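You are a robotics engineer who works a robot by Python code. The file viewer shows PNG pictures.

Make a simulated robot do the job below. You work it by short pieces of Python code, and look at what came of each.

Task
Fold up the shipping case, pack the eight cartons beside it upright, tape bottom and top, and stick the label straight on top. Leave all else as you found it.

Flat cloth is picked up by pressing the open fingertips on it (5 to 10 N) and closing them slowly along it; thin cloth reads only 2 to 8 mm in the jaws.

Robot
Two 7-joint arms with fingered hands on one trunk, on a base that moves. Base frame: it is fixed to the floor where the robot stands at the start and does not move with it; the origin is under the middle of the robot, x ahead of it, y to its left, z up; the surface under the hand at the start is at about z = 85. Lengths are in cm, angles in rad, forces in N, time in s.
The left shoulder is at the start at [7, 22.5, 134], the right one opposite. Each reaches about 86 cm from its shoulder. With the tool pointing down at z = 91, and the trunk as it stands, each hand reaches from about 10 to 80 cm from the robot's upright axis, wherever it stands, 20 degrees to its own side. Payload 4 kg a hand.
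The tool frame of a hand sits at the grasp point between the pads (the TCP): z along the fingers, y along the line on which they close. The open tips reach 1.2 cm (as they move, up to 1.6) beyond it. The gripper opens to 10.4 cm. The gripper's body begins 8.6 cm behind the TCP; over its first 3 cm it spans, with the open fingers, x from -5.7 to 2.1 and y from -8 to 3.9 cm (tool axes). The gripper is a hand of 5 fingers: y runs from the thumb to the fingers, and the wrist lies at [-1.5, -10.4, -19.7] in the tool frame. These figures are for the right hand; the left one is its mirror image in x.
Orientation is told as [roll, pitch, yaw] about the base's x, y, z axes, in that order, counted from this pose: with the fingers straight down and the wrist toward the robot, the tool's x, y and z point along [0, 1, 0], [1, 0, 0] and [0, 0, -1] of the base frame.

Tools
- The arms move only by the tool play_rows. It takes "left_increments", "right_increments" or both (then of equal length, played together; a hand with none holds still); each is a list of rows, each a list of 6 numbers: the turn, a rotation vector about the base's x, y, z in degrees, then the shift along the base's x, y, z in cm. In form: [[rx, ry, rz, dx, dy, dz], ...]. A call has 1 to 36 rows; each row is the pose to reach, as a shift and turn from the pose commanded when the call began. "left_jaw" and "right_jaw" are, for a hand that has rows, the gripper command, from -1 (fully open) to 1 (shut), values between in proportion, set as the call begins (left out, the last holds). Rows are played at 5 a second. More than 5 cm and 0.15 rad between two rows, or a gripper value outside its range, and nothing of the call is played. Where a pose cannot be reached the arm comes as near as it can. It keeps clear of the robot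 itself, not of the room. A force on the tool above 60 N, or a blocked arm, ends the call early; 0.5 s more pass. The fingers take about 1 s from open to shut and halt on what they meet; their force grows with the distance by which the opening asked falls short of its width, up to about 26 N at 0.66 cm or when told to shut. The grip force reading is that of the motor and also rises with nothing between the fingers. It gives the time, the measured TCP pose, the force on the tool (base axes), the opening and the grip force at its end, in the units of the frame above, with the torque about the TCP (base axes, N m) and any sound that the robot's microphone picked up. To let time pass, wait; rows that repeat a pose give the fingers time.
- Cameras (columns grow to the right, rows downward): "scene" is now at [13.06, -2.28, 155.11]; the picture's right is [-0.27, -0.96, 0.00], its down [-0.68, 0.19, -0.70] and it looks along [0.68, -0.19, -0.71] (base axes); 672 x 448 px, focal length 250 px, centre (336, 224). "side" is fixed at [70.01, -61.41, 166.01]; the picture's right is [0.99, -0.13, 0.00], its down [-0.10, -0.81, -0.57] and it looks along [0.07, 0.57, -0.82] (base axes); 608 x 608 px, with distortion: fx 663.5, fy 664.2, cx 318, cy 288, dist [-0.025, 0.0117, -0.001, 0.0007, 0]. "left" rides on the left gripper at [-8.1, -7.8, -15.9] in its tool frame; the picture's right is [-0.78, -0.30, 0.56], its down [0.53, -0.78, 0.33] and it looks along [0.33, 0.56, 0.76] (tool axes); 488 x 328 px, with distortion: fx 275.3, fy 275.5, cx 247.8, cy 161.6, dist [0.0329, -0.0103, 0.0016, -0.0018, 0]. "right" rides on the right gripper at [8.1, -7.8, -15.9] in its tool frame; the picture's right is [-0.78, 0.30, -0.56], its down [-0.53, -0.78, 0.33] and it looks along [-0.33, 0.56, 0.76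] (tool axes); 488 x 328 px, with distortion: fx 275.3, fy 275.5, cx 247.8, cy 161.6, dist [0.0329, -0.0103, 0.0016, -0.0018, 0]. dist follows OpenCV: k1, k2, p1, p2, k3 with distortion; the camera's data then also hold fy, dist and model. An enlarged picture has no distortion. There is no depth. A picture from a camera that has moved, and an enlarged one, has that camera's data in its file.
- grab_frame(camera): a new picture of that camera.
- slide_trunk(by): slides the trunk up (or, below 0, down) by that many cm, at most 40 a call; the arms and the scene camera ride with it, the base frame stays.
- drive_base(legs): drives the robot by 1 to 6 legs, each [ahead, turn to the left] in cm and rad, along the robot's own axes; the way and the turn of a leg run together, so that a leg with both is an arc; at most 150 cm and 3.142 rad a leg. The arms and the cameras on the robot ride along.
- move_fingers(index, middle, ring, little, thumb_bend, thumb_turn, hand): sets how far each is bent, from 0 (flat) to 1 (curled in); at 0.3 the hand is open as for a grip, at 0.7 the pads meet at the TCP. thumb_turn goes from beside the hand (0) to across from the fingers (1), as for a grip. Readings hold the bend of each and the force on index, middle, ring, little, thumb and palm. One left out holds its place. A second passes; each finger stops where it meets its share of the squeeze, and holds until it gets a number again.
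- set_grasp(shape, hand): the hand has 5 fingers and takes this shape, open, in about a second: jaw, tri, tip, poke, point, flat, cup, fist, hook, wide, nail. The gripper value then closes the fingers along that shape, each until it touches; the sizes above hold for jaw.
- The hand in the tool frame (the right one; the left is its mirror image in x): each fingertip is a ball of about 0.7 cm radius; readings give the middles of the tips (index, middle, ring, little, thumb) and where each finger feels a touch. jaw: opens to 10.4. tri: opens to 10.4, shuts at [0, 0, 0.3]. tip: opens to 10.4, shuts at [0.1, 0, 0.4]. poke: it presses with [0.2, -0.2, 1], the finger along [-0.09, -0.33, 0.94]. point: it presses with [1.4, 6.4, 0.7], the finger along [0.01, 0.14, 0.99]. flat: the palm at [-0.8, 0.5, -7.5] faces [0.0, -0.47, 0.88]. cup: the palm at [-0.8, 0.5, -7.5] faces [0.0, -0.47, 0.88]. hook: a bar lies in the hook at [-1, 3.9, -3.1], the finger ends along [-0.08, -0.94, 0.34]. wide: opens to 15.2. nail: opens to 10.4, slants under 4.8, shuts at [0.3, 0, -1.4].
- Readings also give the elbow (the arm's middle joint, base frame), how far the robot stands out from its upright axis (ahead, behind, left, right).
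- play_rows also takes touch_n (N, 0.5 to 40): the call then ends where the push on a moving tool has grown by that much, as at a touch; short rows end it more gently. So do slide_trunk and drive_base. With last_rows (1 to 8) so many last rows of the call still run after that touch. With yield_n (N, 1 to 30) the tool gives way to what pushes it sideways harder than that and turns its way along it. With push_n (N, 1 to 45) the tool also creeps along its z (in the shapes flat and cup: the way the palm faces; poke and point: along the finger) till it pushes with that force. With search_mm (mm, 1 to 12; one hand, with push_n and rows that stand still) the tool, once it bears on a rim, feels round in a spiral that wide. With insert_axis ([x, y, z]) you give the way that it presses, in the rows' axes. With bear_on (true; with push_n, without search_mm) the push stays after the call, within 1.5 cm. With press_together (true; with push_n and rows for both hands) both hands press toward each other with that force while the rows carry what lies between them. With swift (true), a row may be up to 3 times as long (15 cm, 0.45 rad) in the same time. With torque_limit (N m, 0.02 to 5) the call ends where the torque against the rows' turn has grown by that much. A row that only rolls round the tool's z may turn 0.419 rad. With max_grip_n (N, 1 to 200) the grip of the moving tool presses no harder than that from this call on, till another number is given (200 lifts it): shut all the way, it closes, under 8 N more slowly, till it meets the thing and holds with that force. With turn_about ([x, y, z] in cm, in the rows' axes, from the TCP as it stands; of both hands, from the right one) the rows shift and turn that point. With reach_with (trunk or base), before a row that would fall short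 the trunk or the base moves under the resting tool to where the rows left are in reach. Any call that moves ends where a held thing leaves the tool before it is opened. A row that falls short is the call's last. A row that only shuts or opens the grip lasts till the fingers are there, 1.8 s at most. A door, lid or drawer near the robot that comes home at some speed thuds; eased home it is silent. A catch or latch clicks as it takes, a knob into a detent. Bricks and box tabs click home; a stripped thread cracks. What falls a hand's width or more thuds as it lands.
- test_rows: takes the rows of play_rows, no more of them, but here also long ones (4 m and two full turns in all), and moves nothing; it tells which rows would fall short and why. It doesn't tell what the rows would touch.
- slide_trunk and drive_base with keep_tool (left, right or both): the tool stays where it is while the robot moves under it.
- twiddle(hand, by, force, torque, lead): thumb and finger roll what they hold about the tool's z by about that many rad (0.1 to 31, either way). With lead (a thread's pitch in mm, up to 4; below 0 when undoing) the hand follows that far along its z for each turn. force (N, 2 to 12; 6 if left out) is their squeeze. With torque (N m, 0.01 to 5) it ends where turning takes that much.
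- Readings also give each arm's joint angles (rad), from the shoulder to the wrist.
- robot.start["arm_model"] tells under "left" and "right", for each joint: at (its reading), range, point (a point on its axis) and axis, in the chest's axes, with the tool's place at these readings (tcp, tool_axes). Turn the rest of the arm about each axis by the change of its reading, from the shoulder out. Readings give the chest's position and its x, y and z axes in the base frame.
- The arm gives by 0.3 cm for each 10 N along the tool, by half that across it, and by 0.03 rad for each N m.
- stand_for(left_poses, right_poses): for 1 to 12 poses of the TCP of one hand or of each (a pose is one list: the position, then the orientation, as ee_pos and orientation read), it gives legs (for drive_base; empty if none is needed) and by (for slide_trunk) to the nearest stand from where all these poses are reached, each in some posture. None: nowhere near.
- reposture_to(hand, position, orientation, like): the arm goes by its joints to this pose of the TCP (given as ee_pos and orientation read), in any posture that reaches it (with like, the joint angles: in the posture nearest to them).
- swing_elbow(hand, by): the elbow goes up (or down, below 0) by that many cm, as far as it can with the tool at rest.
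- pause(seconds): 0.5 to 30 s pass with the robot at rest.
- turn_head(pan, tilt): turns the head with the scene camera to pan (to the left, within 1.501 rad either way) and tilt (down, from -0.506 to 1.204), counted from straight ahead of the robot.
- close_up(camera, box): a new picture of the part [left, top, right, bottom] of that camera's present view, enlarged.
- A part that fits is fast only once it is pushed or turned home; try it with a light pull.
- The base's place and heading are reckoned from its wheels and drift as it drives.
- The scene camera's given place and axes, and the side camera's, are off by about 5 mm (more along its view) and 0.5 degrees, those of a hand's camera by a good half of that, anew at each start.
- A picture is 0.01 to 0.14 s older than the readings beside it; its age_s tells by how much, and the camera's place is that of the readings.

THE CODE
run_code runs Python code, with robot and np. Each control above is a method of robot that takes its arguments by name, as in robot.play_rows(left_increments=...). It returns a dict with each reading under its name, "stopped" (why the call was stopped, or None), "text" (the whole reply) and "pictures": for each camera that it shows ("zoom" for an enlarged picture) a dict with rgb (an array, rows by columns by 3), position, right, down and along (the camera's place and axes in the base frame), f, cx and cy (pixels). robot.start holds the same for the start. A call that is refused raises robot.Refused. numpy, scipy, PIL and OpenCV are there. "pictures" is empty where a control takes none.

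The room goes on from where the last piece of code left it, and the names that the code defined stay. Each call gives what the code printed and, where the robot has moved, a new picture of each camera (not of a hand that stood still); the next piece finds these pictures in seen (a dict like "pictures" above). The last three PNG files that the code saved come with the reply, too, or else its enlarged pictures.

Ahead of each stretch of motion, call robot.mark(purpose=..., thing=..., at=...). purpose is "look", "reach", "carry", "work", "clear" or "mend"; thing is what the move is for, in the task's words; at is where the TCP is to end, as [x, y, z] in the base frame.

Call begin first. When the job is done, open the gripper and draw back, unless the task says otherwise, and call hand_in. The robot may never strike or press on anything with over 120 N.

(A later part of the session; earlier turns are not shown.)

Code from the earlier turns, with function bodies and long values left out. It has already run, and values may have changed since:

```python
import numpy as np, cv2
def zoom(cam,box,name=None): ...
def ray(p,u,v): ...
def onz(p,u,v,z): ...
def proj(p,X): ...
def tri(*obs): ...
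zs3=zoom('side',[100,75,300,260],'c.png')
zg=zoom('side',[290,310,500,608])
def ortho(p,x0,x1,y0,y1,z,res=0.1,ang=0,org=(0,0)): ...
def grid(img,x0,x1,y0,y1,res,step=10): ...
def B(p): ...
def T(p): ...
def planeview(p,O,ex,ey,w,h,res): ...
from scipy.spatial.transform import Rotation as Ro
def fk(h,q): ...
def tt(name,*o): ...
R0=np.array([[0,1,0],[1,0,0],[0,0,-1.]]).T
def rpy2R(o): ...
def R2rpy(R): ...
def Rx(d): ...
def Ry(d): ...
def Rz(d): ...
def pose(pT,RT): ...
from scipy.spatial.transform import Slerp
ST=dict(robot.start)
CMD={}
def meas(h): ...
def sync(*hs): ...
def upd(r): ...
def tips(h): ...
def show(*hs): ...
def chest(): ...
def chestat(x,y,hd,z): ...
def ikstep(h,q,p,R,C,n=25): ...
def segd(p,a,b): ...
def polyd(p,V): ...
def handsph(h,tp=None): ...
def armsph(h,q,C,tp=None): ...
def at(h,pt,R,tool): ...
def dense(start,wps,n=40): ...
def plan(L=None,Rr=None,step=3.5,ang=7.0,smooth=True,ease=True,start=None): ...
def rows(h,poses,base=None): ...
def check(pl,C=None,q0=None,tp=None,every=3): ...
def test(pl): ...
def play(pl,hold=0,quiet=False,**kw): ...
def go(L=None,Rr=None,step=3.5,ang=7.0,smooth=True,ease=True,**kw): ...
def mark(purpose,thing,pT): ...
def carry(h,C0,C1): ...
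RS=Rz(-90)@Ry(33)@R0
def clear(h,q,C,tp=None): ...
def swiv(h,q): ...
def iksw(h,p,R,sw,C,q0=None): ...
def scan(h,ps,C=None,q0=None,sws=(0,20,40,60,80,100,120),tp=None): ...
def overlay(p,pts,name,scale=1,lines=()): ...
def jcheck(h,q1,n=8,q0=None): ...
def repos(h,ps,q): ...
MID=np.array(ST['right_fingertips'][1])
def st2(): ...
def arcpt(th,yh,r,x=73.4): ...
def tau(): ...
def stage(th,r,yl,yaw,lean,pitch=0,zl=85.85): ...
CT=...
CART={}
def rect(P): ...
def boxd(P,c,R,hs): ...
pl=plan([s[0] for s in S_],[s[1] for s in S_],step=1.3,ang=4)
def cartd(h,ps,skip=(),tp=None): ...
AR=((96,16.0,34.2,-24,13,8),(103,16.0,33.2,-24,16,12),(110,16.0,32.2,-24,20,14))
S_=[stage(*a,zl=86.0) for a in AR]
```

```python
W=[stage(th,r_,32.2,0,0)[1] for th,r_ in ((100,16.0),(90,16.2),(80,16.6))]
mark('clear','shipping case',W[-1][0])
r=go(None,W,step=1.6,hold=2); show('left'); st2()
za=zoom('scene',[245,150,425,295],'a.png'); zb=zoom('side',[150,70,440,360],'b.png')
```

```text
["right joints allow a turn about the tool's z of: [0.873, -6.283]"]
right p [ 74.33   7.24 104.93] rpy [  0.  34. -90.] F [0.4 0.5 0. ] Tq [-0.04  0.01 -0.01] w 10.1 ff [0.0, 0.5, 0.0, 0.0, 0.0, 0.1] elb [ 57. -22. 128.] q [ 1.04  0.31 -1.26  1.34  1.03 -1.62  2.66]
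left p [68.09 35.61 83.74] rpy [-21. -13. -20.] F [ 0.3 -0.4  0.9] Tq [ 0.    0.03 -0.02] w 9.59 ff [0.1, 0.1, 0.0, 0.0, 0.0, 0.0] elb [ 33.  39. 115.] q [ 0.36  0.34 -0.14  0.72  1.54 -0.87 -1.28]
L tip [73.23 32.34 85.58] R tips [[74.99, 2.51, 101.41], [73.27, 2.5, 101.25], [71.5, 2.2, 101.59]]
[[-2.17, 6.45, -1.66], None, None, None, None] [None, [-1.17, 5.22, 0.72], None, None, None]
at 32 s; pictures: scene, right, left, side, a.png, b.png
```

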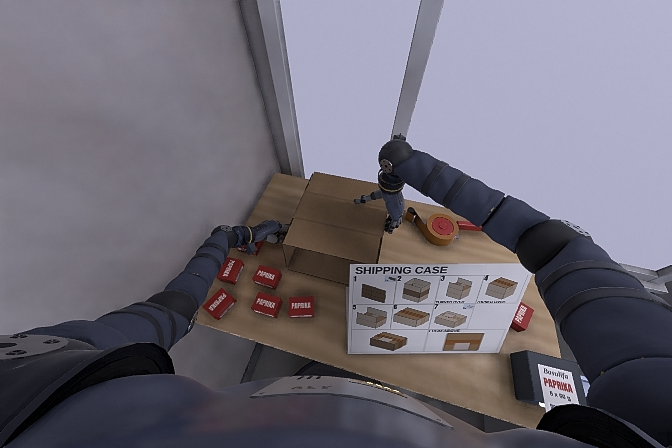

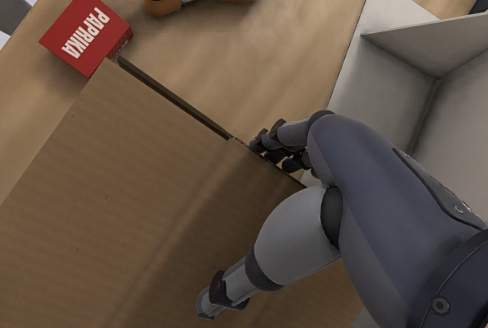

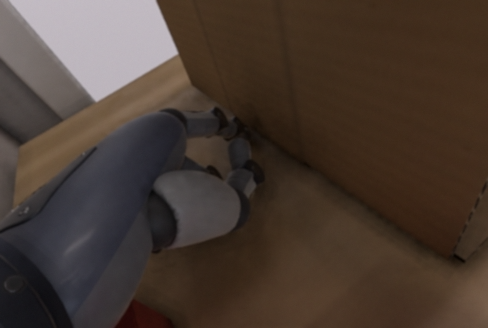

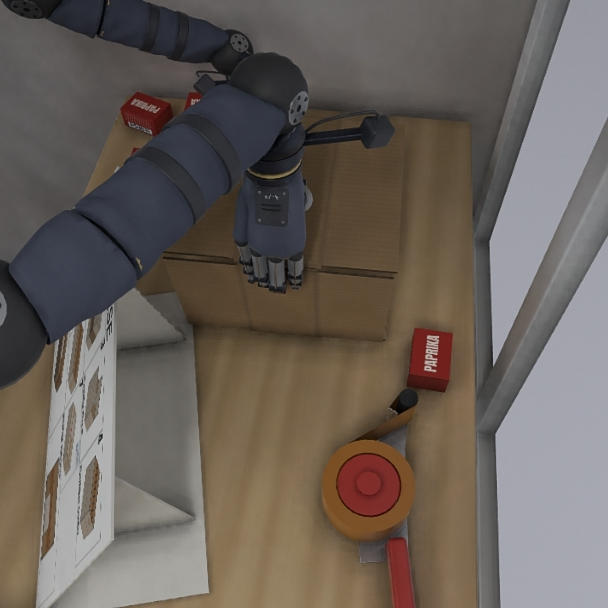

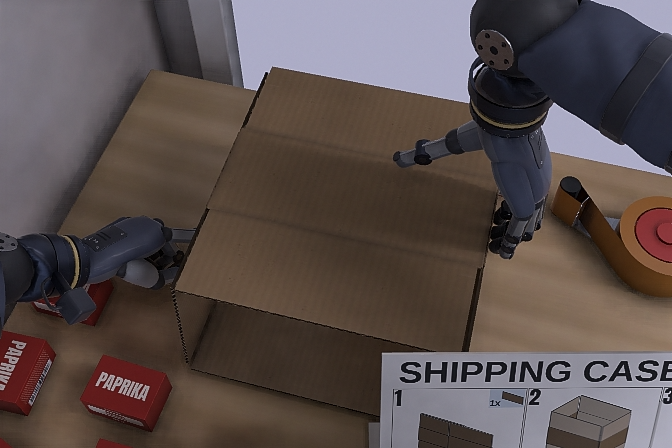

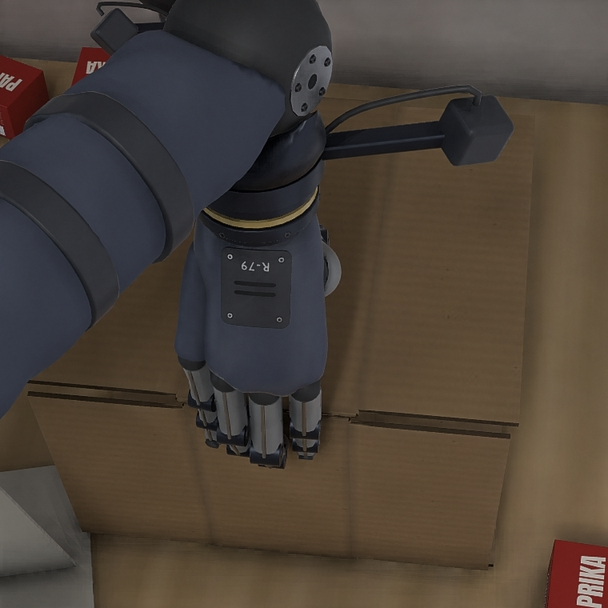

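```python
print('bottom corners',T(onz(za,190,367,85.2)),T(onz(zb,493,567,85.2)),T(onz(zb,89,533,85.2)))
def rtip(th,r,yh=5.8,x=73.3):
    t=np.radians(th); return at('right',(x,yh-r*np.cos(t)-0.7*np.sin(t),85.1+r*np.sin(t)-0.7*np.cos(t)),RS,MID)
pL,RLc=CMD['left']
RP=Ry(-65)@R0
WL=[(pL,RLc),(pL,RLc),(pL+[-1.5,1.8,5.5],Rz(-16)@Rx(-17)@Ry(-16)@R0),((53,35,97),Rz(-6)@Rx(-8)@Ry(-32)@R0),((50,29,102),Ry(-52)@R0),((51,24,104),Ry(-62)@R0),((52,23,104.5),RP)]
WR=[rtip(92,16.2),rtip(103,15.8),rtip(104,15.7),rtip(107,15.5),rtip(118,15.2),rtip(130,14.9),rtip(140,14.6)]
pl=plan(WL,WR,step=2.6); _=check(pl,every=2); test(pl)
print([min(cartd('left',p).values()) for p in pl['left']])
```

```text
bottom corners [58.81 30.83 85.2 ] [86.65  5.55 85.2 ] [59.02  5.01 85.2 ]
l 0 [68. 36. 84.] err 0.0 0.0 sign 28.0(18) wall 2.0(17) elb [ 32.  39. 115.] [ 0.3  0.3 -0.1  0.7  1.5 -0.9 -1.3]
l 2 [68. 36. 84.] err 0.0 0.0 sign 28.0(18) wall 2.0(17) elb [ 32.  39. 115.] [ 0.3  0.3 -0.1  0.7  1.5 -0.9 -1.3]
l 4 [67. 37. 88.] err 0.0 0.0 sign 26.7(18) wall 2.2(17) elb [ 26.  41. 114.] [ 0.2  0.4 -0.1  1.1  1.4 -0.7 -0.9]
l 6 [64. 37. 92.] err 0.0 0.0 sign 24.7(18) wall 3.8(17) elb [ 20.  42. 114.] [-0.   0.5 -0.1  1.4  1.3 -0.6 -0.8]
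l 8 [59. 37. 94.] err 0.0 0.0 sign 23.4(18) wall 6.1(17) elb [ 13.  41. 115.] [-0.3  0.5 -0.   1.7  1.3 -0.5 -0.8]
l 10 [54. 36. 96.] err 0.0 0.0 sign 22.9(18) wall 8.8(17) elb [  7.  39. 117.] [-0.5  0.4  0.   1.9  1.4 -0.3 -0.9]
l 12 [52. 34. 99.] err 0.0 0.0 sign 21.6(18) wall 12.7(17) elb [  3.  31. 117.] [-0.7  0.2  0.2  2.   1.8 -0.3 -1.5]
l 14 [ 50.  30. 102.] err 0.0 0.0 sign 18.6(18) wall 18.5(25) elb [  3.  17. 118.] [-0.7 -0.2  0.3  2.   2.  -0.6 -2.1]
l 16 [ 51.  25. 104.] err 0.0 0.0 sign 13.8(31) wall 21.5(0) elb [  5.  13. 119.] [-0.7 -0.4  0.3  1.9  2.2 -0.8 -2.4]
l 18 [ 52.  23. 104.] err 0.0 0.0 sign 11.8(31) wall 21.5(0) elb [  5.  13. 119.] [-0.7 -0.4  0.2  1.9  2.3 -0.8 -2.5]
r 0 [ 74.   8. 105.] err 0.0 0.0 sign 11.5(9) wall 40.1(31) elb [ 57. -21. 128.] [ 1.1  0.3 -1.3  1.3  1.  -1.6  2.7]
r 2 [ 74.  13. 104.] err 0.0 0.0 sign 11.5(7) wall 34.9(31) elb [ 57. -15. 128.] [ 1.1  0.1 -1.3  1.1  1.  -1.6  2.7]
r 4 [ 74.  14. 104.] err 0.0 0.0 sign 11.5(7) wall 34.7(31) elb [ 57. -15. 128.] [ 1.1  0.1 -1.3  1.1  1.  -1.6  2.7]
r 6 [ 74.  14. 104.] err 0.0 0.0 sign 11.4(9) wall 34.5(31) elb [ 57. -15. 128.] [ 1.1  0.1 -1.3  1.1  1.  -1.6  2.7]
r 8 [ 74.  14. 104.] err 0.0 0.0 sign 11.4(9) wall 34.3(31) elb [ 57. -15. 128.] [ 1.1  0.1 -1.3  1.1  1.  -1.6  2.7]
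r 10 [ 74.  14. 104.] err 0.0 0.0 sign 11.4(9) wall 34.1(31) elb [ 57. -14. 128.] [ 1.1  0.1 -1.3  1.1  1.  -1.6  2.7]
r 12 [ 74.  15. 104.] err 0.0 0.0 sign 11.3(9) wall 33.3(31) elb [ 57. -14. 128.] [ 1.1  0.1 -1.3  1.1  1.  -1.6  2.7]
r 14 [ 74.  17. 103.] err 0.0 0.0 sign 11.2(9) wall 31.5(31) elb [ 57. -11. 128.] [ 1.1  0.  -1.3  1.   1.  -1.6  2.6]
r 16 [ 74.  19. 101.] err 0.0 0.0 sign 11.0(9) wall 29.3(31) elb [ 56.  -9. 128.] [ 1.1 -0.1 -1.3  0.8  1.  -1.5  2.6]
r 18 [74. 21. 99.] err 0.0 0.0 sign 10.5(10) wall 27.0(31) elb [ 54.  -4. 129.] [ 1.1 -0.2 -1.3  0.6  1.  -1.4  2.5]
TEST: every row is in reach
[0.8, 0.8, 0.8, 1.4, 3.3, 5.3, 6.0, 6.7, 7.4, 8.3, 9.0, 9.8, 10.5, 11.2, 11.8, 12.2, 12.4, 12.5, 12.4]
at 32 s; pictures: scene, side
```

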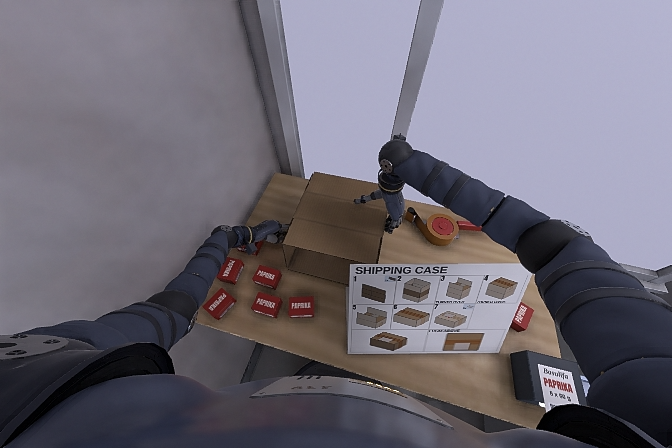

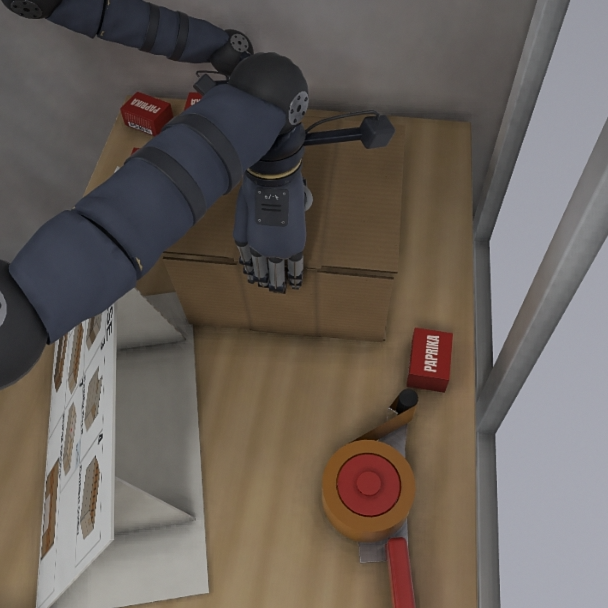

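```python
for ph in (45,55,65):
    print(ph); scan('left',(np.array([63.5,21,103.]),Ry(-ph)@R0),q0=[0,0.2,0,1.6,0,-0.5,0],sws=(0,25))
WL=[(pL,RLc),(pL,RLc),(pL+[-1.2,1.8,5.5],Rz(-16)@Rx(-17)@Ry(-10)@R0),((55,35,98),Rz(-6)@Rx(-8)@Ry(-10)@R0),((50,30,103),Ry(-16)@R0),((50,25,104),Ry(-24)@R0),((51,23,104.5),Ry(-30)@R0)]
pl=plan(WL,WR,step=2.6); qq=check(pl,every=3); test(pl)
print([min(cartd('left',p).values()) for p in pl['left']])
_=check(plan([((56,21.5,104),Ry(-42)@R0),((63.5,21,103.),Ry(-52)@R0)],start={'left':pl['left'][-1]}),q0=qq,every=2)
```

```text
45
  sw 0 0 e0.00 sign 3.8(18) wall 19.4(7) elb [ 12.  29. 112.] [-0.3  0.1 -0.3  1.9 -1.1 -0.2  1.1]
  sw 25 25 e0.00 sign 3.8(18) wall 9.5(7) elb [ 16.  39. 113.] [-0.2  0.4 -0.7  1.9 -1.2 -0.6  1.5]
55
  sw 0 0 e0.00 sign 3.6(18) wall 19.3(7) elb [ 12.  29. 112.] [-0.3  0.1 -0.3  1.8  0.9  0.3 -0.9]
  sw 25 25 e0.00 sign 3.6(18) wall 10.0(7) elb [ 16.  39. 113.] [-0.2  0.4 -0.7  1.8  1.4  0.6 -1.2]
65
  sw 0 0 e0.00 sign 3.2(18) wall 19.5(7) elb [ 13.  29. 112.] [-0.3  0.1 -0.3  1.6  0.4  0.5 -0.4]
  sw 25 25 e0.00 sign 3.2(18) wall 10.8(7) elb [ 16.  38. 113.] [-0.2  0.4 -0.7  1.6  1.1  0.8 -0.8]
l 0 [68. 36. 84.] err 0.0 0.0 sign 28.0(18) wall 2.0(17) elb [ 32.  39. 115.] [ 0.3  0.3 -0.1  0.7  1.5 -0.9 -1.3]
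l 3 [68. 36. 86.] err 0.0 0.0 sign 27.2(18) wall 2.3(17) elb [ 30.  40. 115.] [ 0.3  0.4 -0.2  0.9  1.5 -0.8 -1.1]
l 6 [65. 37. 92.] err 0.0 0.0 sign 23.9(18) wall 4.2(17) elb [ 22.  44. 116.] [ 0.   0.6 -0.2  1.5  1.1 -0.7 -0.4]
l 9 [57. 36. 96.] err 0.0 0.0 sign 21.1(18) wall 4.7(7) elb [ 14.  44. 116.] [-0.3  0.6 -0.1  1.9  0.8 -0.7 -0.1]
l 12 [ 51.  33. 101.] err 0.0 0.0 sign 19.4(18) wall 10.4(7) elb [  6.  38. 117.] [-0.5  0.4  0.   2.2  0.4 -0.8  0.1]
l 15 [ 50.  26. 104.] err 0.0 0.0 sign 15.0(31) wall 20.1(7) elb [  2.  28. 117.] [-0.7  0.1 -0.1  2.4  0.  -0.6  0. ]
l 17 [ 51.  23. 104.] err 0.0 0.0 sign 11.7(31) wall 21.5(0) elb [  1.  25. 118.] [-0.7  0.  -0.2  2.3 -0.1 -0.4  0. ]
r 0 [ 74.   8. 105.] err 0.0 0.0 sign 11.5(9) wall 40.0(31) elb [ 57. -21. 128.] [ 1.1  0.3 -1.3  1.3  1.  -1.6  2.7]
r 3 [ 74.  14. 104.] err 0.0 0.0 sign 11.5(7) wall 34.7(31) elb [ 57. -15. 128.] [ 1.1  0.1 -1.3  1.1  1.  -1.6  2.7]
r 6 [ 74.  14. 104.] err 0.0 0.0 sign 11.4(9) wall 34.5(31) elb [ 57. -15. 128.] [ 1.1  0.1 -1.3  1.1  1.  -1.6  2.7]
r 9 [ 74.  14. 104.] err 0.0 0.0 sign 11.4(9) wall 34.1(31) elb [ 57. -15. 128.] [ 1.1  0.1 -1.3  1.1  1.  -1.6  2.7]
r 12 [ 74.  16. 103.] err 0.0 0.0 sign 11.3(9) wall 32.7(31) elb [ 57. -13. 128.] [ 1.1  0.  -1.3  1.   1.  -1.6  2.7]
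r 15 [ 74.  19. 101.] err 0.0 0.0 sign 11.0(9) wall 29.4(31) elb [ 56.  -9. 128.] [ 1.1 -0.1 -1.3  0.8  1.  -1.5  2.6]
r 17 [74. 21. 99.] err 0.0 0.0 sign 10.5(10) wall 27.0(31) elb [ 54.  -4. 129.] [ 1.1 -0.2 -1.3  0.6  1.  -1.4  2.5]
TEST: every row is in reach
[0.8, 0.8, 0.8, 1.7, 4.0, 6.0, 7.8, 9.0, 10.4, 10.5, 10.5, 11.4, 12.9, 14.6, 16.0, 17.4, 17.6, 17.5]
l 0 [ 52.  22. 104.] err 0.0 0.0 sign 11.2(31) wall 21.5(0) elb [  2.  24. 117.] [-0.7  0.  -0.2  2.3 -0.1 -0.3  0. ]
l 2 [ 58.  21. 104.] err 0.0 0.0 sign 8.1(18) wall 21.5(0) elb [  6.  23. 115.] [-0.6 -0.  -0.2  2.  -0.1 -0.   0. ]
l 4 [ 64.  21. 103.] err 0.0 0.0 sign 3.6(18) wall 21.5(0) elb [ 11.  23. 113.] [-0.4 -0.1 -0.2  1.8 -0.1  0.1  0. ]
at 32 s; pictures: scene, side
```

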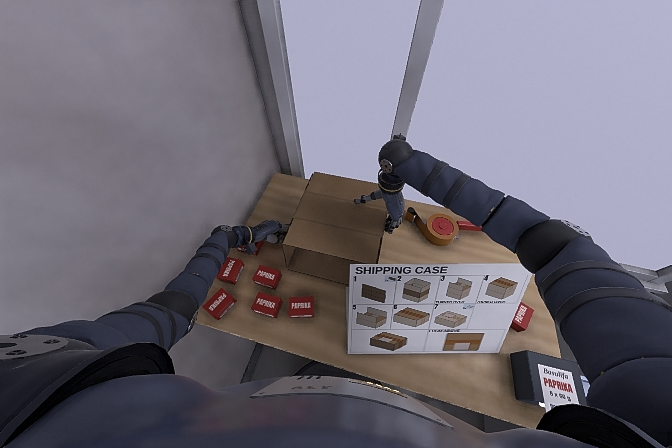

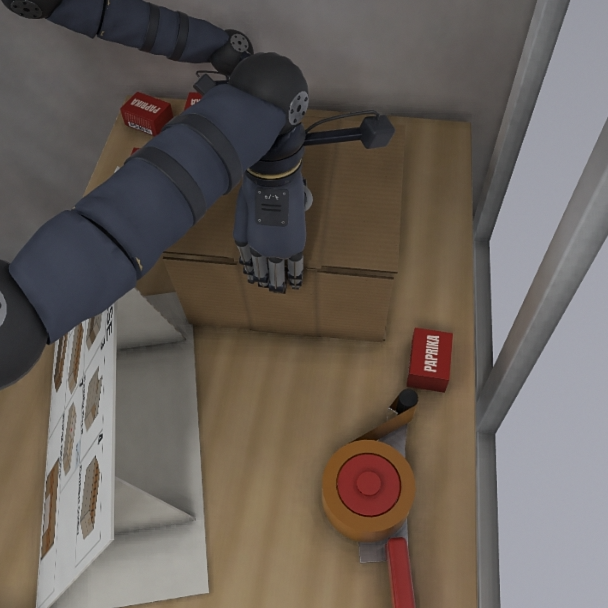

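```python
WL=[(pL,RLc),(pL,RLc),(pL+[-1.2,2.4,5.5],Rz(-14)@Rx(-14)@Ry(-10)@R0),((58,40,95),Rz(-7)@Rx(-8)@Ry(-10)@R0),((50,37,101),Rz(-2)@Rx(-2)@Ry(-14)@R0),((48.5,29,104),Ry(-22)@R0),((50,23,104.5),Ry(-30)@R0)]
WR=[rtip(92,16.2,5.6),rtip(102,15.8,5.6),rtip(103,15.7,5.6),rtip(104,15.6,5.6),rtip(108,15.4,5.6),rtip(124,15.0,5.6),rtip(140,14.6,5.6)]
pl=plan(WL,WR,step=2.4); qq=check({'left':pl['left']},every=3)
print([min(cartd('left',p).values()) for p in pl['left']])
for a,b in zip(pl['left'],pl['right']):
    tr=b[0]+b[1]@MID; th=np.arctan2(tr[2]-85.1,5.6-tr[1])+0.04
    hs,hr=handsph('left'); P=hs@a[1].T+a[0]; n=np.array([0,np.sin(th),np.cos(th)])
    d=np.maximum((P-np.array([0,31.6,85.3]))@n,58.8-P[:,0])-hr; print(int(np.degrees(th)),round(d.min(),1),d.argmin(),end=' | ')
```

```text
l 0 [68. 36. 84.] err 0.0 0.0 sign 28.0(18) wall 2.0(17) elb [ 32.  39. 115.] [ 0.3  0.3 -0.1  0.7  1.5 -0.9 -1.3]
l 3 [68. 36. 85.] err 0.0 0.0 sign 27.0(18) wall 2.7(17) elb [ 30.  40. 115.] [ 0.3  0.4 -0.2  0.9  1.5 -0.8 -1.1]
l 6 [66. 39. 91.] err 0.0 0.0 sign 25.0(18) wall 3.4(17) elb [ 23.  44. 115.] [ 0.1  0.5 -0.2  1.4  1.1 -0.7 -0.5]
l 9 [59. 40. 94.] err 0.0 0.0 sign 24.5(18) wall 3.4(7) elb [ 15.  45. 117.] [-0.2  0.6 -0.1  1.7  0.9 -0.7 -0.2]
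l 12 [53. 39. 98.] err 0.0 0.0 sign 24.0(18) wall 5.7(7) elb [  8.  43. 118.] [-0.5  0.6  0.1  2.   0.7 -0.7 -0.1]
l 15 [ 49.  36. 102.] err 0.0 0.0 sign 22.5(18) wall 11.2(7) elb [  3.  37. 119.] [-0.7  0.4  0.1  2.3  0.4 -0.7 -0. ]
l 18 [ 49.  29. 104.] err 0.0 0.0 sign 17.4(31) wall 19.6(25) elb [  0.  28. 119.] [-0.8  0.1  0.   2.4  0.2 -0.6 -0.1]
l 21 [ 50.  23. 105.] err 0.0 0.0 sign 11.8(31) wall 21.5(0) elb [  0.  23. 119.] [-0.8 -0.  -0.1  2.3  0.  -0.4 -0.2]
[0.8, 0.8, 0.8, 1.6, 3.2, 5.3, 6.7, 7.6, 7.2, 7.6, 8.6, 9.8, 10.4, 11.6, 12.7, 13.9, 15.1, 16.2, 17.3, 17.9, 17.7, 17.6]
84 0.2 9 | 92 0.1 9 | 101 0.0 9 | 102 -0.3 0 | 102 0.0 0 | 102 0.5 0 | 103 1.9 0 | 103 2.7 9 | 103 2.9 9 | 103 2.9 13 | 103 2.5 13 | 104 1.6 13 | 105 0.8 9 | 106 1.0 9 | 107 2.0 9 | 110 2.7 9 | 114 3.2 9 | 119 3.6 9 | 124 3.8 9 | 130 3.6 9 | 136 3.0 9 | 139 2.6 9 |
at 32 s; pictures: none, as the robot has not moved
```

```python
mark('work','shipping case',WR[-1][0])
r=play(pl,hold=3); st2()
za=zoom('scene',[225,150,425,295],'a.png'); zb=zoom('side',[150,70,440,360],'b.png')
```

```text
["left joints allow a turn about the tool's z of: [5.061, -0.175]", "right joints allow a turn about the tool's z of: [0.175, -3.316]"]
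left p [ 50.    22.7  104.39] rpy [  0. -30.  -1.] F [-1.4 -0.   0. ] Tq [-0.02 -0.03 -0.01] w 0.0 ff [0.0, 0.0, 0.0, 0.0, 0.0, 0.0] elb [  0.  25. 119.] q [-0.77  0.04 -0.16  2.33 -0.05 -0.39 -0.04]
right p [74.48 21.13 98.94] rpy [  0.  34. -90.] F [ 1.5 -5.2  5.6] Tq [0.41 0.05 0.16] w 9.6 ff [0.1, 0.0, 0.1, 2.9, 6.1, 0.0] elb [ 55.  -6. 129.] q [ 1.09 -0.19 -1.42  0.65  1.06 -1.37  2.57]
L tip [ 55.4   21.24 107.43] R tips [[75.16, 16.43, 95.37], [73.44, 16.42, 95.21], [71.67, 16.12, 95.55]]
[[-2.17, 6.45, -1.66], None, None, None, None] [None, None, None, [-4.67, 3.67, -4.17], [0.04, -5.74, 0.58]]
at 38 s; pictures: scene, right, left, side, a.png, b.png
```

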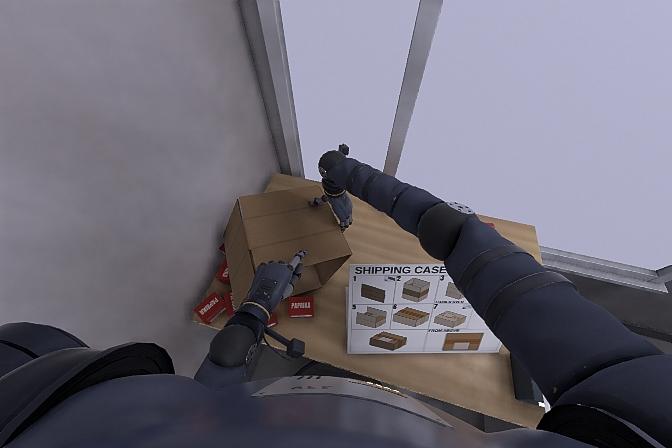

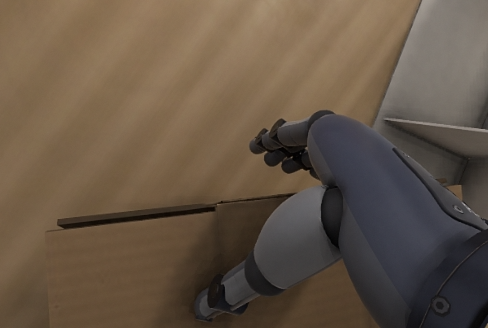

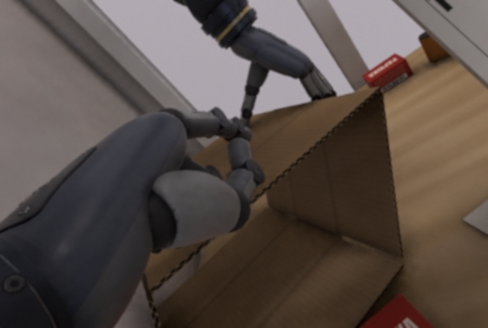

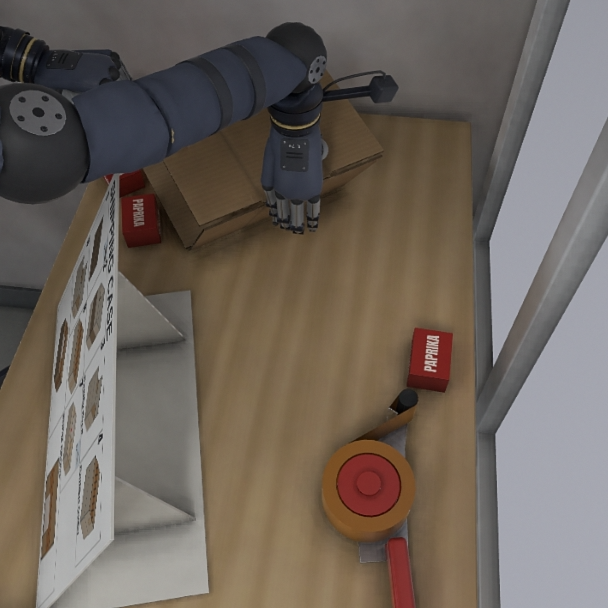

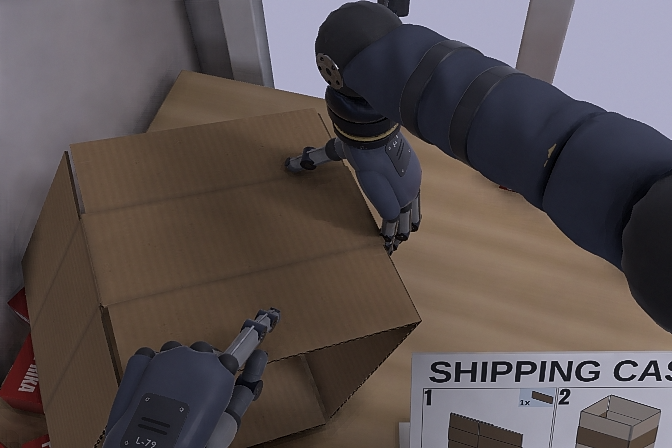

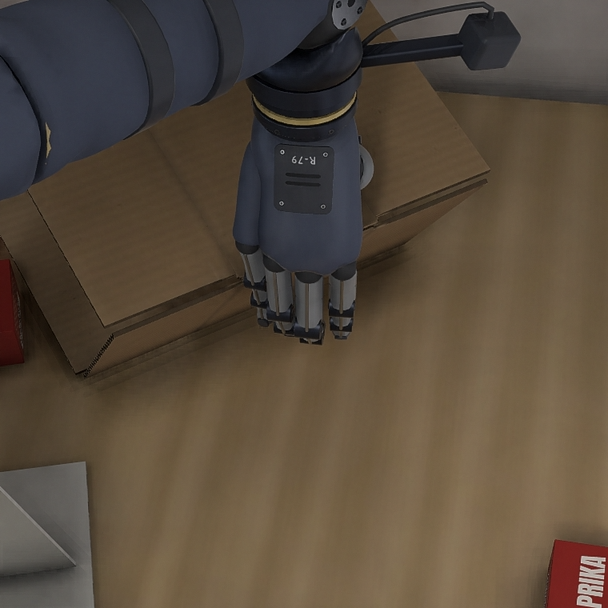

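```python
za=zoom('scene',[180,170,380,345],'a.png'); zb=zoom('side',[90,40,400,300],'b.png'); zl=zoom('left',[120,60,488,328],'c.png')
```

```text
at 41 s; pictures: a.png, b.png, c.png
```

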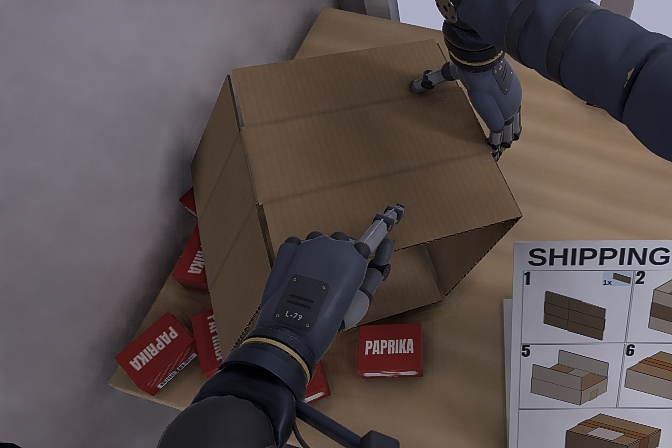

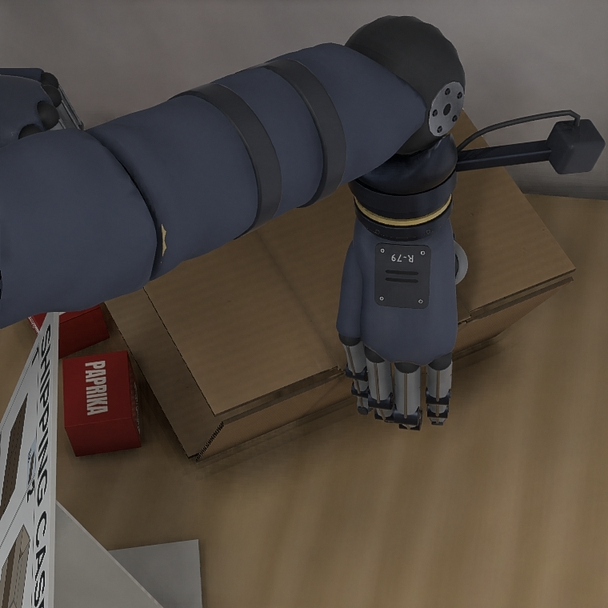

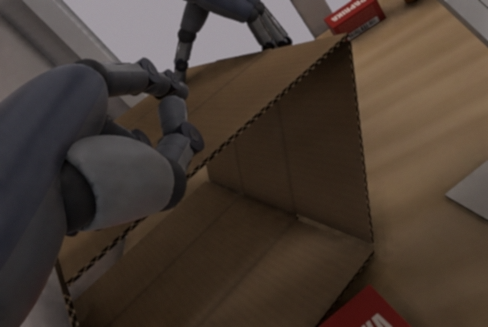

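```python
a=tt('TR near',(za,521,215),(zb,216,415),(zl,349,38))
b=tt('BR near',(za,441,301),(zb,197,461),(zl,373,243))
c=tt('TR far',(za,440,40),(zb,571,271))
d=tt('TL near root',(za,259,204),(zl,70,237))
ax=(c-a)/np.linalg.norm(c-a); print('axis',ax,np.degrees(np.arctan2(ax[1],ax[0])),np.linalg.norm(c-a))
# points on the plane of the far end
def onplane(p,u,v,P0,n):
    o,dd=ray(p,u,v); o=T(o);dd=T(dd); return o+dd*((P0-o)@n)/(dd@n)
tl=onplane(za,232,68,c,ax); bl=onplane(za,191,162,c,ax); print('TL far',tl,'BL far',bl,np.linalg.norm(tl-c),np.linalg.norm(tl-bl))
print('near ends',tl-ax*27.8,bl-ax*27.8)
u=(a-b)/np.linalg.norm(a-b); v=(tl-c)/np.linalg.norm(tl-c); print('theta',180-np.degrees(np.arccos(u@v)),u,v)
for k,v in CART.items(): print(k,v[0],round(v[1]))
P=[]
for k,v in CART.items():
    P.append([np.r_[v[0][:2],89]+Rz(v[1])@np.array([sx*3.6,sy*2.65,0]) for sx,sy in((1,1),(1,-1),(-1,-1),(-1,1),(1,1))])
overlay(za,[],'a.png',1.5,lines=P)
```

```text
TR near [ 61.46  10.01 101.02] [0.33, 0.19, 0.37]
BR near [55.63 17.7  85.73] [0.4, 0.22, 0.44]
TR far [ 83.57  25.98 101.37] [0.03, 0.03]
TL near root [ 54.96  36.89 103.08] [0.29, 0.29]
axis [0.81 0.59 0.01] 35.851797135046475 27.27226827577691
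TL far [ 68.78  46.33 106.42] BL far [62.99 54.68 91.25] 25.650214995800766 18.25273592833142
near ends [ 46.25  30.05 106.06] [40.46 38.4  90.89]
theta 69.1001948934384 [ 0.32 -0.43  0.85] [-0.58  0.79  0.2 ]
1 [41.98 45.85 89.  ] 158
2 [52.36 48.03 89.  ] 3
3 [62.9  46.62 89.  ] 92
4 [53.42 35.68 89.  ] 89
5 [45.33 31.91 89.  ] 91
6 [47.47 21.63 89.  ] 109
7 [92.68  1.98 89.  ] 87
at 41 s; pictures: a.png
```

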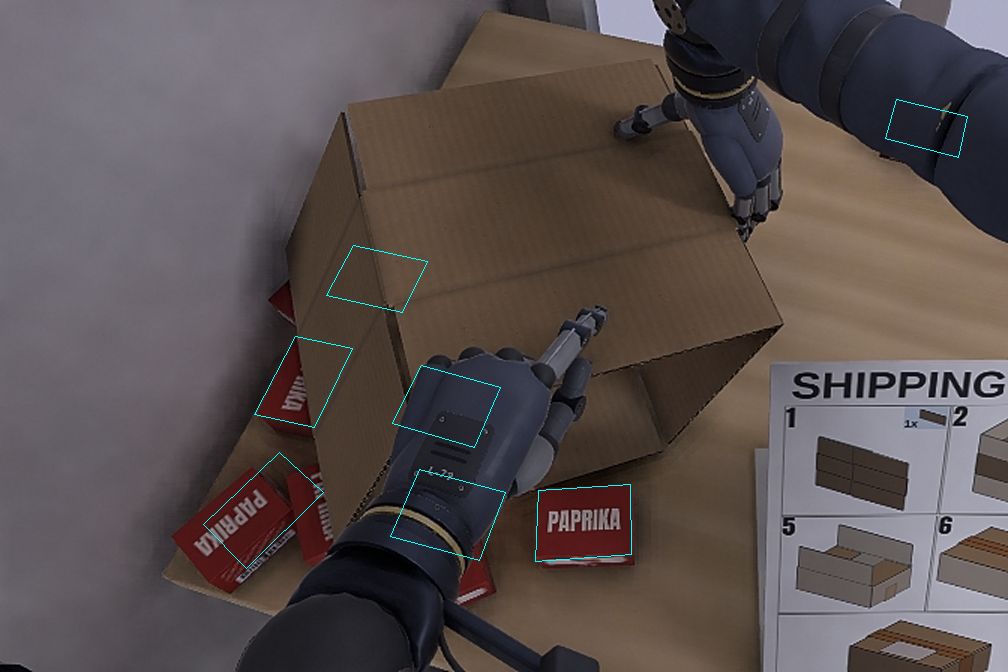

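```python
sync('right'); p,R=CMD['right']
W=[(p+[0,-0.8,2],R),(p+[0,-3,7],R),(p+[0,-12,14],R)]
mark('mend','shipping case',W[-1][0])
pl=plan(None,W,step=2.0); r=play(pl)
r=upd(robot.set_grasp(shape='jaw',hand='left'))
za=zoom('scene',[180,170,380,345],'a.png'); zb=zoom('side',[90,40,400,300],'b.png'); zl=zoom('left',[120,60,488,328],'c.png')
```

```text
["right joints allow a turn about the tool's z of: [0.524, -6.283]"]
right p [ 74.4    9.29 112.73] rpy [  0.  34. -90.] F [-0.1  1.1 -0.3] Tq [-0.04 -0.01  0.  ] w 9.58 ff [0.0, 0.1, 0.1, 0.1, 0.1, 0.0] elb [ 59. -21. 133.] q [ 1.23  0.3  -1.34  1.39  1.21 -1.68  2.75]
at 44 s; pictures: scene, right, left, side, a.png, b.png, c.png
```

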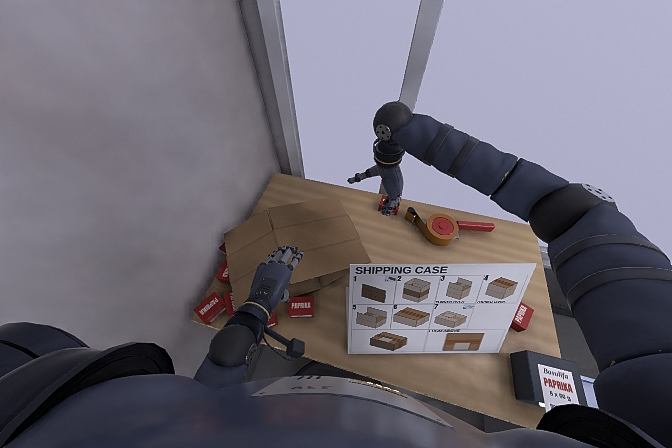

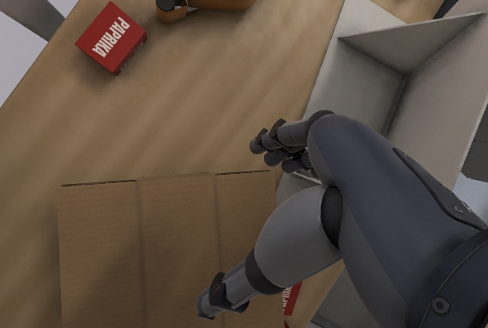

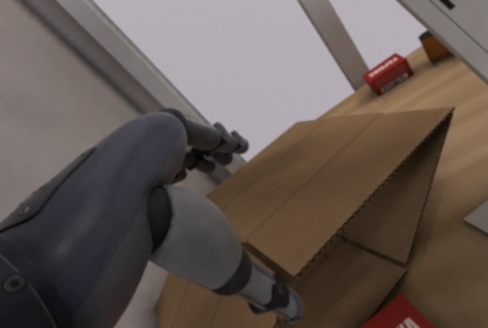

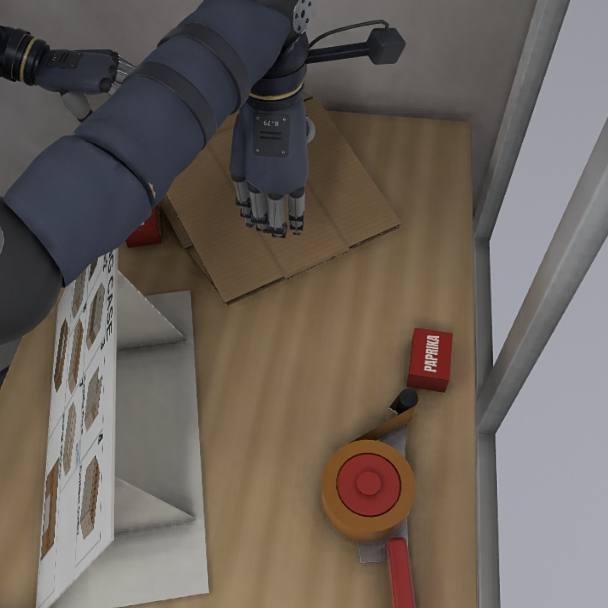

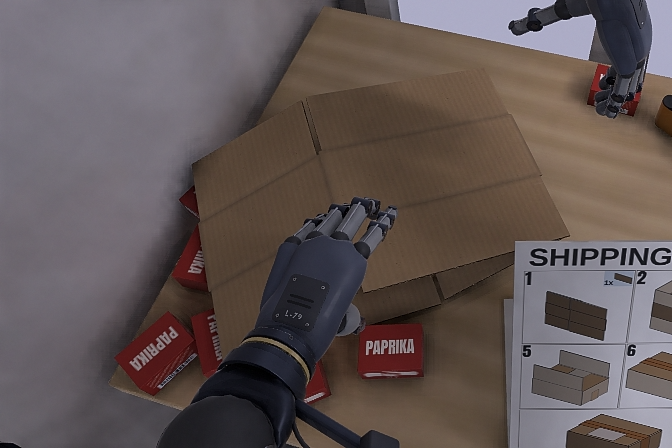

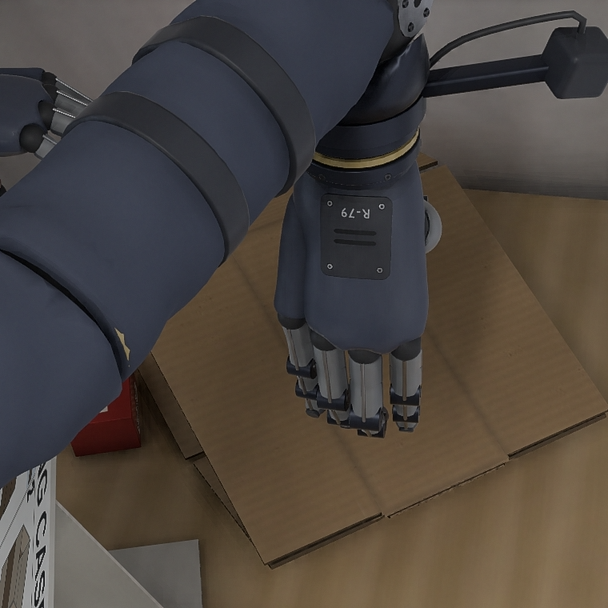

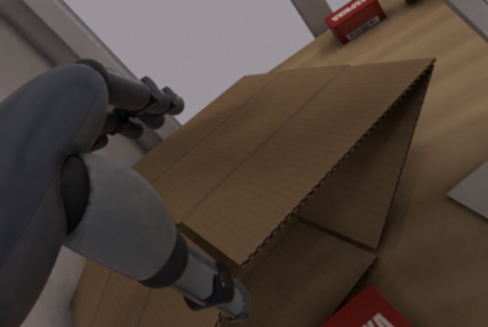

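```python
pr=seen['right']
a=tt('TR near',(za,568,234),(zb,267,565),(zl,434,59),(pr,276,169))
b=tt('BR near',(za,441,301),(zb,194,459),(zl,376,252))
c=tt('TR far',(za,484,68),(zb,606,410),(pr,57,186))
d=tt('TL far',(za,306,97),(zb,440,165))
ax=(c-a)/np.linalg.norm(c-a); print('axis',ax,np.degrees(np.arctan2(ax[1],ax[0])),np.linalg.norm(c-a))
e=onplane(zl,243,263,a,ax); print('TL near',e,d-ax*27.8)
bl=onplane(za,192,164,c,ax); print('BL far',bl,'near',bl-ax*27.8)
u=(a-b)/np.linalg.norm(a-b); v=(d-c)/np.linalg.norm(d-c); print('theta',180-np.degrees(np.arccos(u@v)),u,v)
print(ST['right_fingertips'],ST['right_bend'],ST['left_fingertips'])
```

```text
TR near [64.76  4.29 92.68] [0.47, 0.15, 0.34, 0.35]
BR near [55.34 17.88 85.46] [0.25, 0.3, 0.54]
TR far [87.2  20.9  92.81] [0.29, 0.15, 0.14]
TL far [72.47 40.75 97.87] [0.17, 0.17]
axis [0.8 0.6 0. ] 36.51827267241783 27.91499864614336
TL near [50.11 24.04 97.06] [50.13 24.21 97.74]
BL far [62.56 54.18 91.57] near [40.22 37.64 91.44]
theta 35.20696885238888 [ 0.52 -0.75  0.4 ] [-0.58  0.79  0.2 ]
[[0.64, 5.89, 0.28], [-1.08, 5.98, 0.41], [-2.68, 5.95, -0.03], [-4.32, 5.66, -1.87], [-0.06, -5.91, 0.18]] [0.31, 0.3, 0.3, 0.31, 0.34, 0.97] [[-0.73, 5.82, 0.28], [1.09, 5.49, 0.58], [2.63, 4.85, 0.22], [4.43, 4.54, -1.35], [-0.15, -5.47, 0.29]]
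at 44 s; pictures: none, as the robot has not moved
```

```python
sync('left')
def unit(v): v=np.array(v,float); return v/np.linalg.norm(v)
def frame(y,z):
    z=unit(z); y=unit(np.array(y)-z*(z@np.array(y))); return np.stack([np.cross(y,z),y,z],1)
vv=unit(d-c); axx=unit([ax[0],ax[1],0]); nn=unit(np.cross(axx,vv))
Eleft=np.array([50.1,24.15,97.4])
for sk,s_ in ((33,10.0),(38,10.0),(28,9.0)):
    dd=np.cos(np.radians(sk))*axx-np.sin(np.radians(sk))*vv
    G=(Eleft-s_*vv+3.2*axx,frame(0.5*dd+0.866*nn,0.866*dd-0.5*nn))
    print(sk,G[0],np.degrees(R2rpy(G[1])))
    mid=(G[0]+[-6,1.5,2.5],Slerp([0,1],Ro.from_matrix([CMD['left'][1],G[1]]))(0.8).as_matrix())
    pl=plan([mid,G],step=2.5); _=check(pl,every=3); print([min(cartd('left',p).values()) for p in pl['left']])
```

```text
33 [58.51 18.19 95.39] [ 16.07 -52.55  -9.89]
l 0 [ 50.  22. 103.] err 0.0 0.0 sign 12.4(24) wall 21.7(0) elb [  0.  24. 119.] [-0.8  0.  -0.2  2.3 -0.1 -0.3 -0.1]
l 3 [53. 19. 98.] err 0.0 0.0 sign 8.2(18) wall 21.7(0) elb [  4.  19. 117.] [-0.7 -0.1 -0.1  1.8 -0.2  0.4 -0.2]
l 6 [59. 18. 95.] err 0.0 0.0 sign 1.5(18) wall 21.7(0) elb [ 10.  18. 114.] [-0.5 -0.2 -0.1  1.6 -0.2  0.5 -0.2]
[10.2, 7.4, 5.1, 3.5, 2.3, 2.9, 4.0]
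38 [58.51 18.19 95.39] [ 14.85 -51.88 -13.82]
l 0 [ 50.  22. 103.] err 0.0 0.0 sign 12.4(24) wall 21.7(0) elb [  0.  25. 119.] [-0.8  0.  -0.2  2.3 -0.1 -0.3 -0.1]
l 3 [53. 19. 98.] err 0.0 0.0 sign 8.9(24) wall 21.7(0) elb [  3.  22. 117.] [-0.7 -0.  -0.2  1.8 -0.2  0.3 -0.1]
l 6 [59. 18. 95.] err 0.0 0.0 sign 3.0(18) wall 21.7(0) elb [  9.  21. 114.] [-0.5 -0.1 -0.2  1.6 -0.2  0.4 -0.2]
[10.2, 7.4, 5.2, 3.5, 2.3, 2.9, 4.0]
28 [57.92 18.97 95.59] [ 17.23 -53.26  -5.92]
l 0 [ 50.  23. 103.] err 0.0 0.0 sign 12.5(24) wall 21.7(0) elb [  0.  24. 119.] [-0.8  0.  -0.2  2.3 -0.1 -0.3 -0.1]
l 3 [52. 20. 98.] err 0.0 0.0 sign 8.1(18) wall 21.7(0) elb [  4.  17. 118.] [-0.7 -0.2 -0.1  1.8 -0.2  0.4 -0.2]
l 6 [58. 19. 96.] err 0.0 0.0 sign 1.0(18) wall 21.7(0) elb [ 10.  15. 115.] [-0.5 -0.3 -0.   1.6 -0.2  0.5 -0.3]
[10.2, 7.6, 5.4, 3.7, 2.5, 2.5, 3.5]
at 44 s; pictures: none, as the robot has not moved
```

```python
sk=37; dd=np.cos(np.radians(sk))*axx-np.sin(np.radians(sk))*vv
G=(Eleft-10*vv+3.2*axx,frame(0.5*dd+0.866*nn,0.866*dd-0.5*nn))
mid=(G[0]+[-6,1.5,2.5],Slerp([0,1],Ro.from_matrix([CMD['left'][1],G[1]]))(0.8).as_matrix())
pl=plan([mid,G],step=2.2,ang=5); test(pl)
mark('reach','shipping case',G[0])
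r=play(pl,left_jaw=-0.45); print(tips('left'),clear('left',ST['left_joint angles'],chest()))
zl=zoom('left',[120,60,400,328],'c.png'); za=zoom('scene',[220,190,400,325],'a.png')
```

```text
TEST: every row is in reach
["left joints allow a turn about the tool's z of: [4.887, -0.175]"]
left p [58.51 18.14 95.33] rpy [ 15. -52. -13.] F [-0.1  0.7 -0.2] Tq [0.   0.02 0.01] w 7.48 ff [0.0, 0.0, 0.0, 0.1, 0.0, 0.1] elb [  9.  23. 113.] q [-0.46 -0.03 -0.26  1.59  0.16  0.43 -0.45]
[[ 61.49  16.98  98.46]
 [ 61.64  18.62  98.79]
 [ 61.23  20.3   99.4 ]
 [ 60.25  21.65 100.58]
 [ 56.1   18.81  91.71]] sign 2.5(18) wall 21.7(0) elb [  9.  23. 113.]
at 49 s; pictures: scene, left, side, c.png, a.png
```

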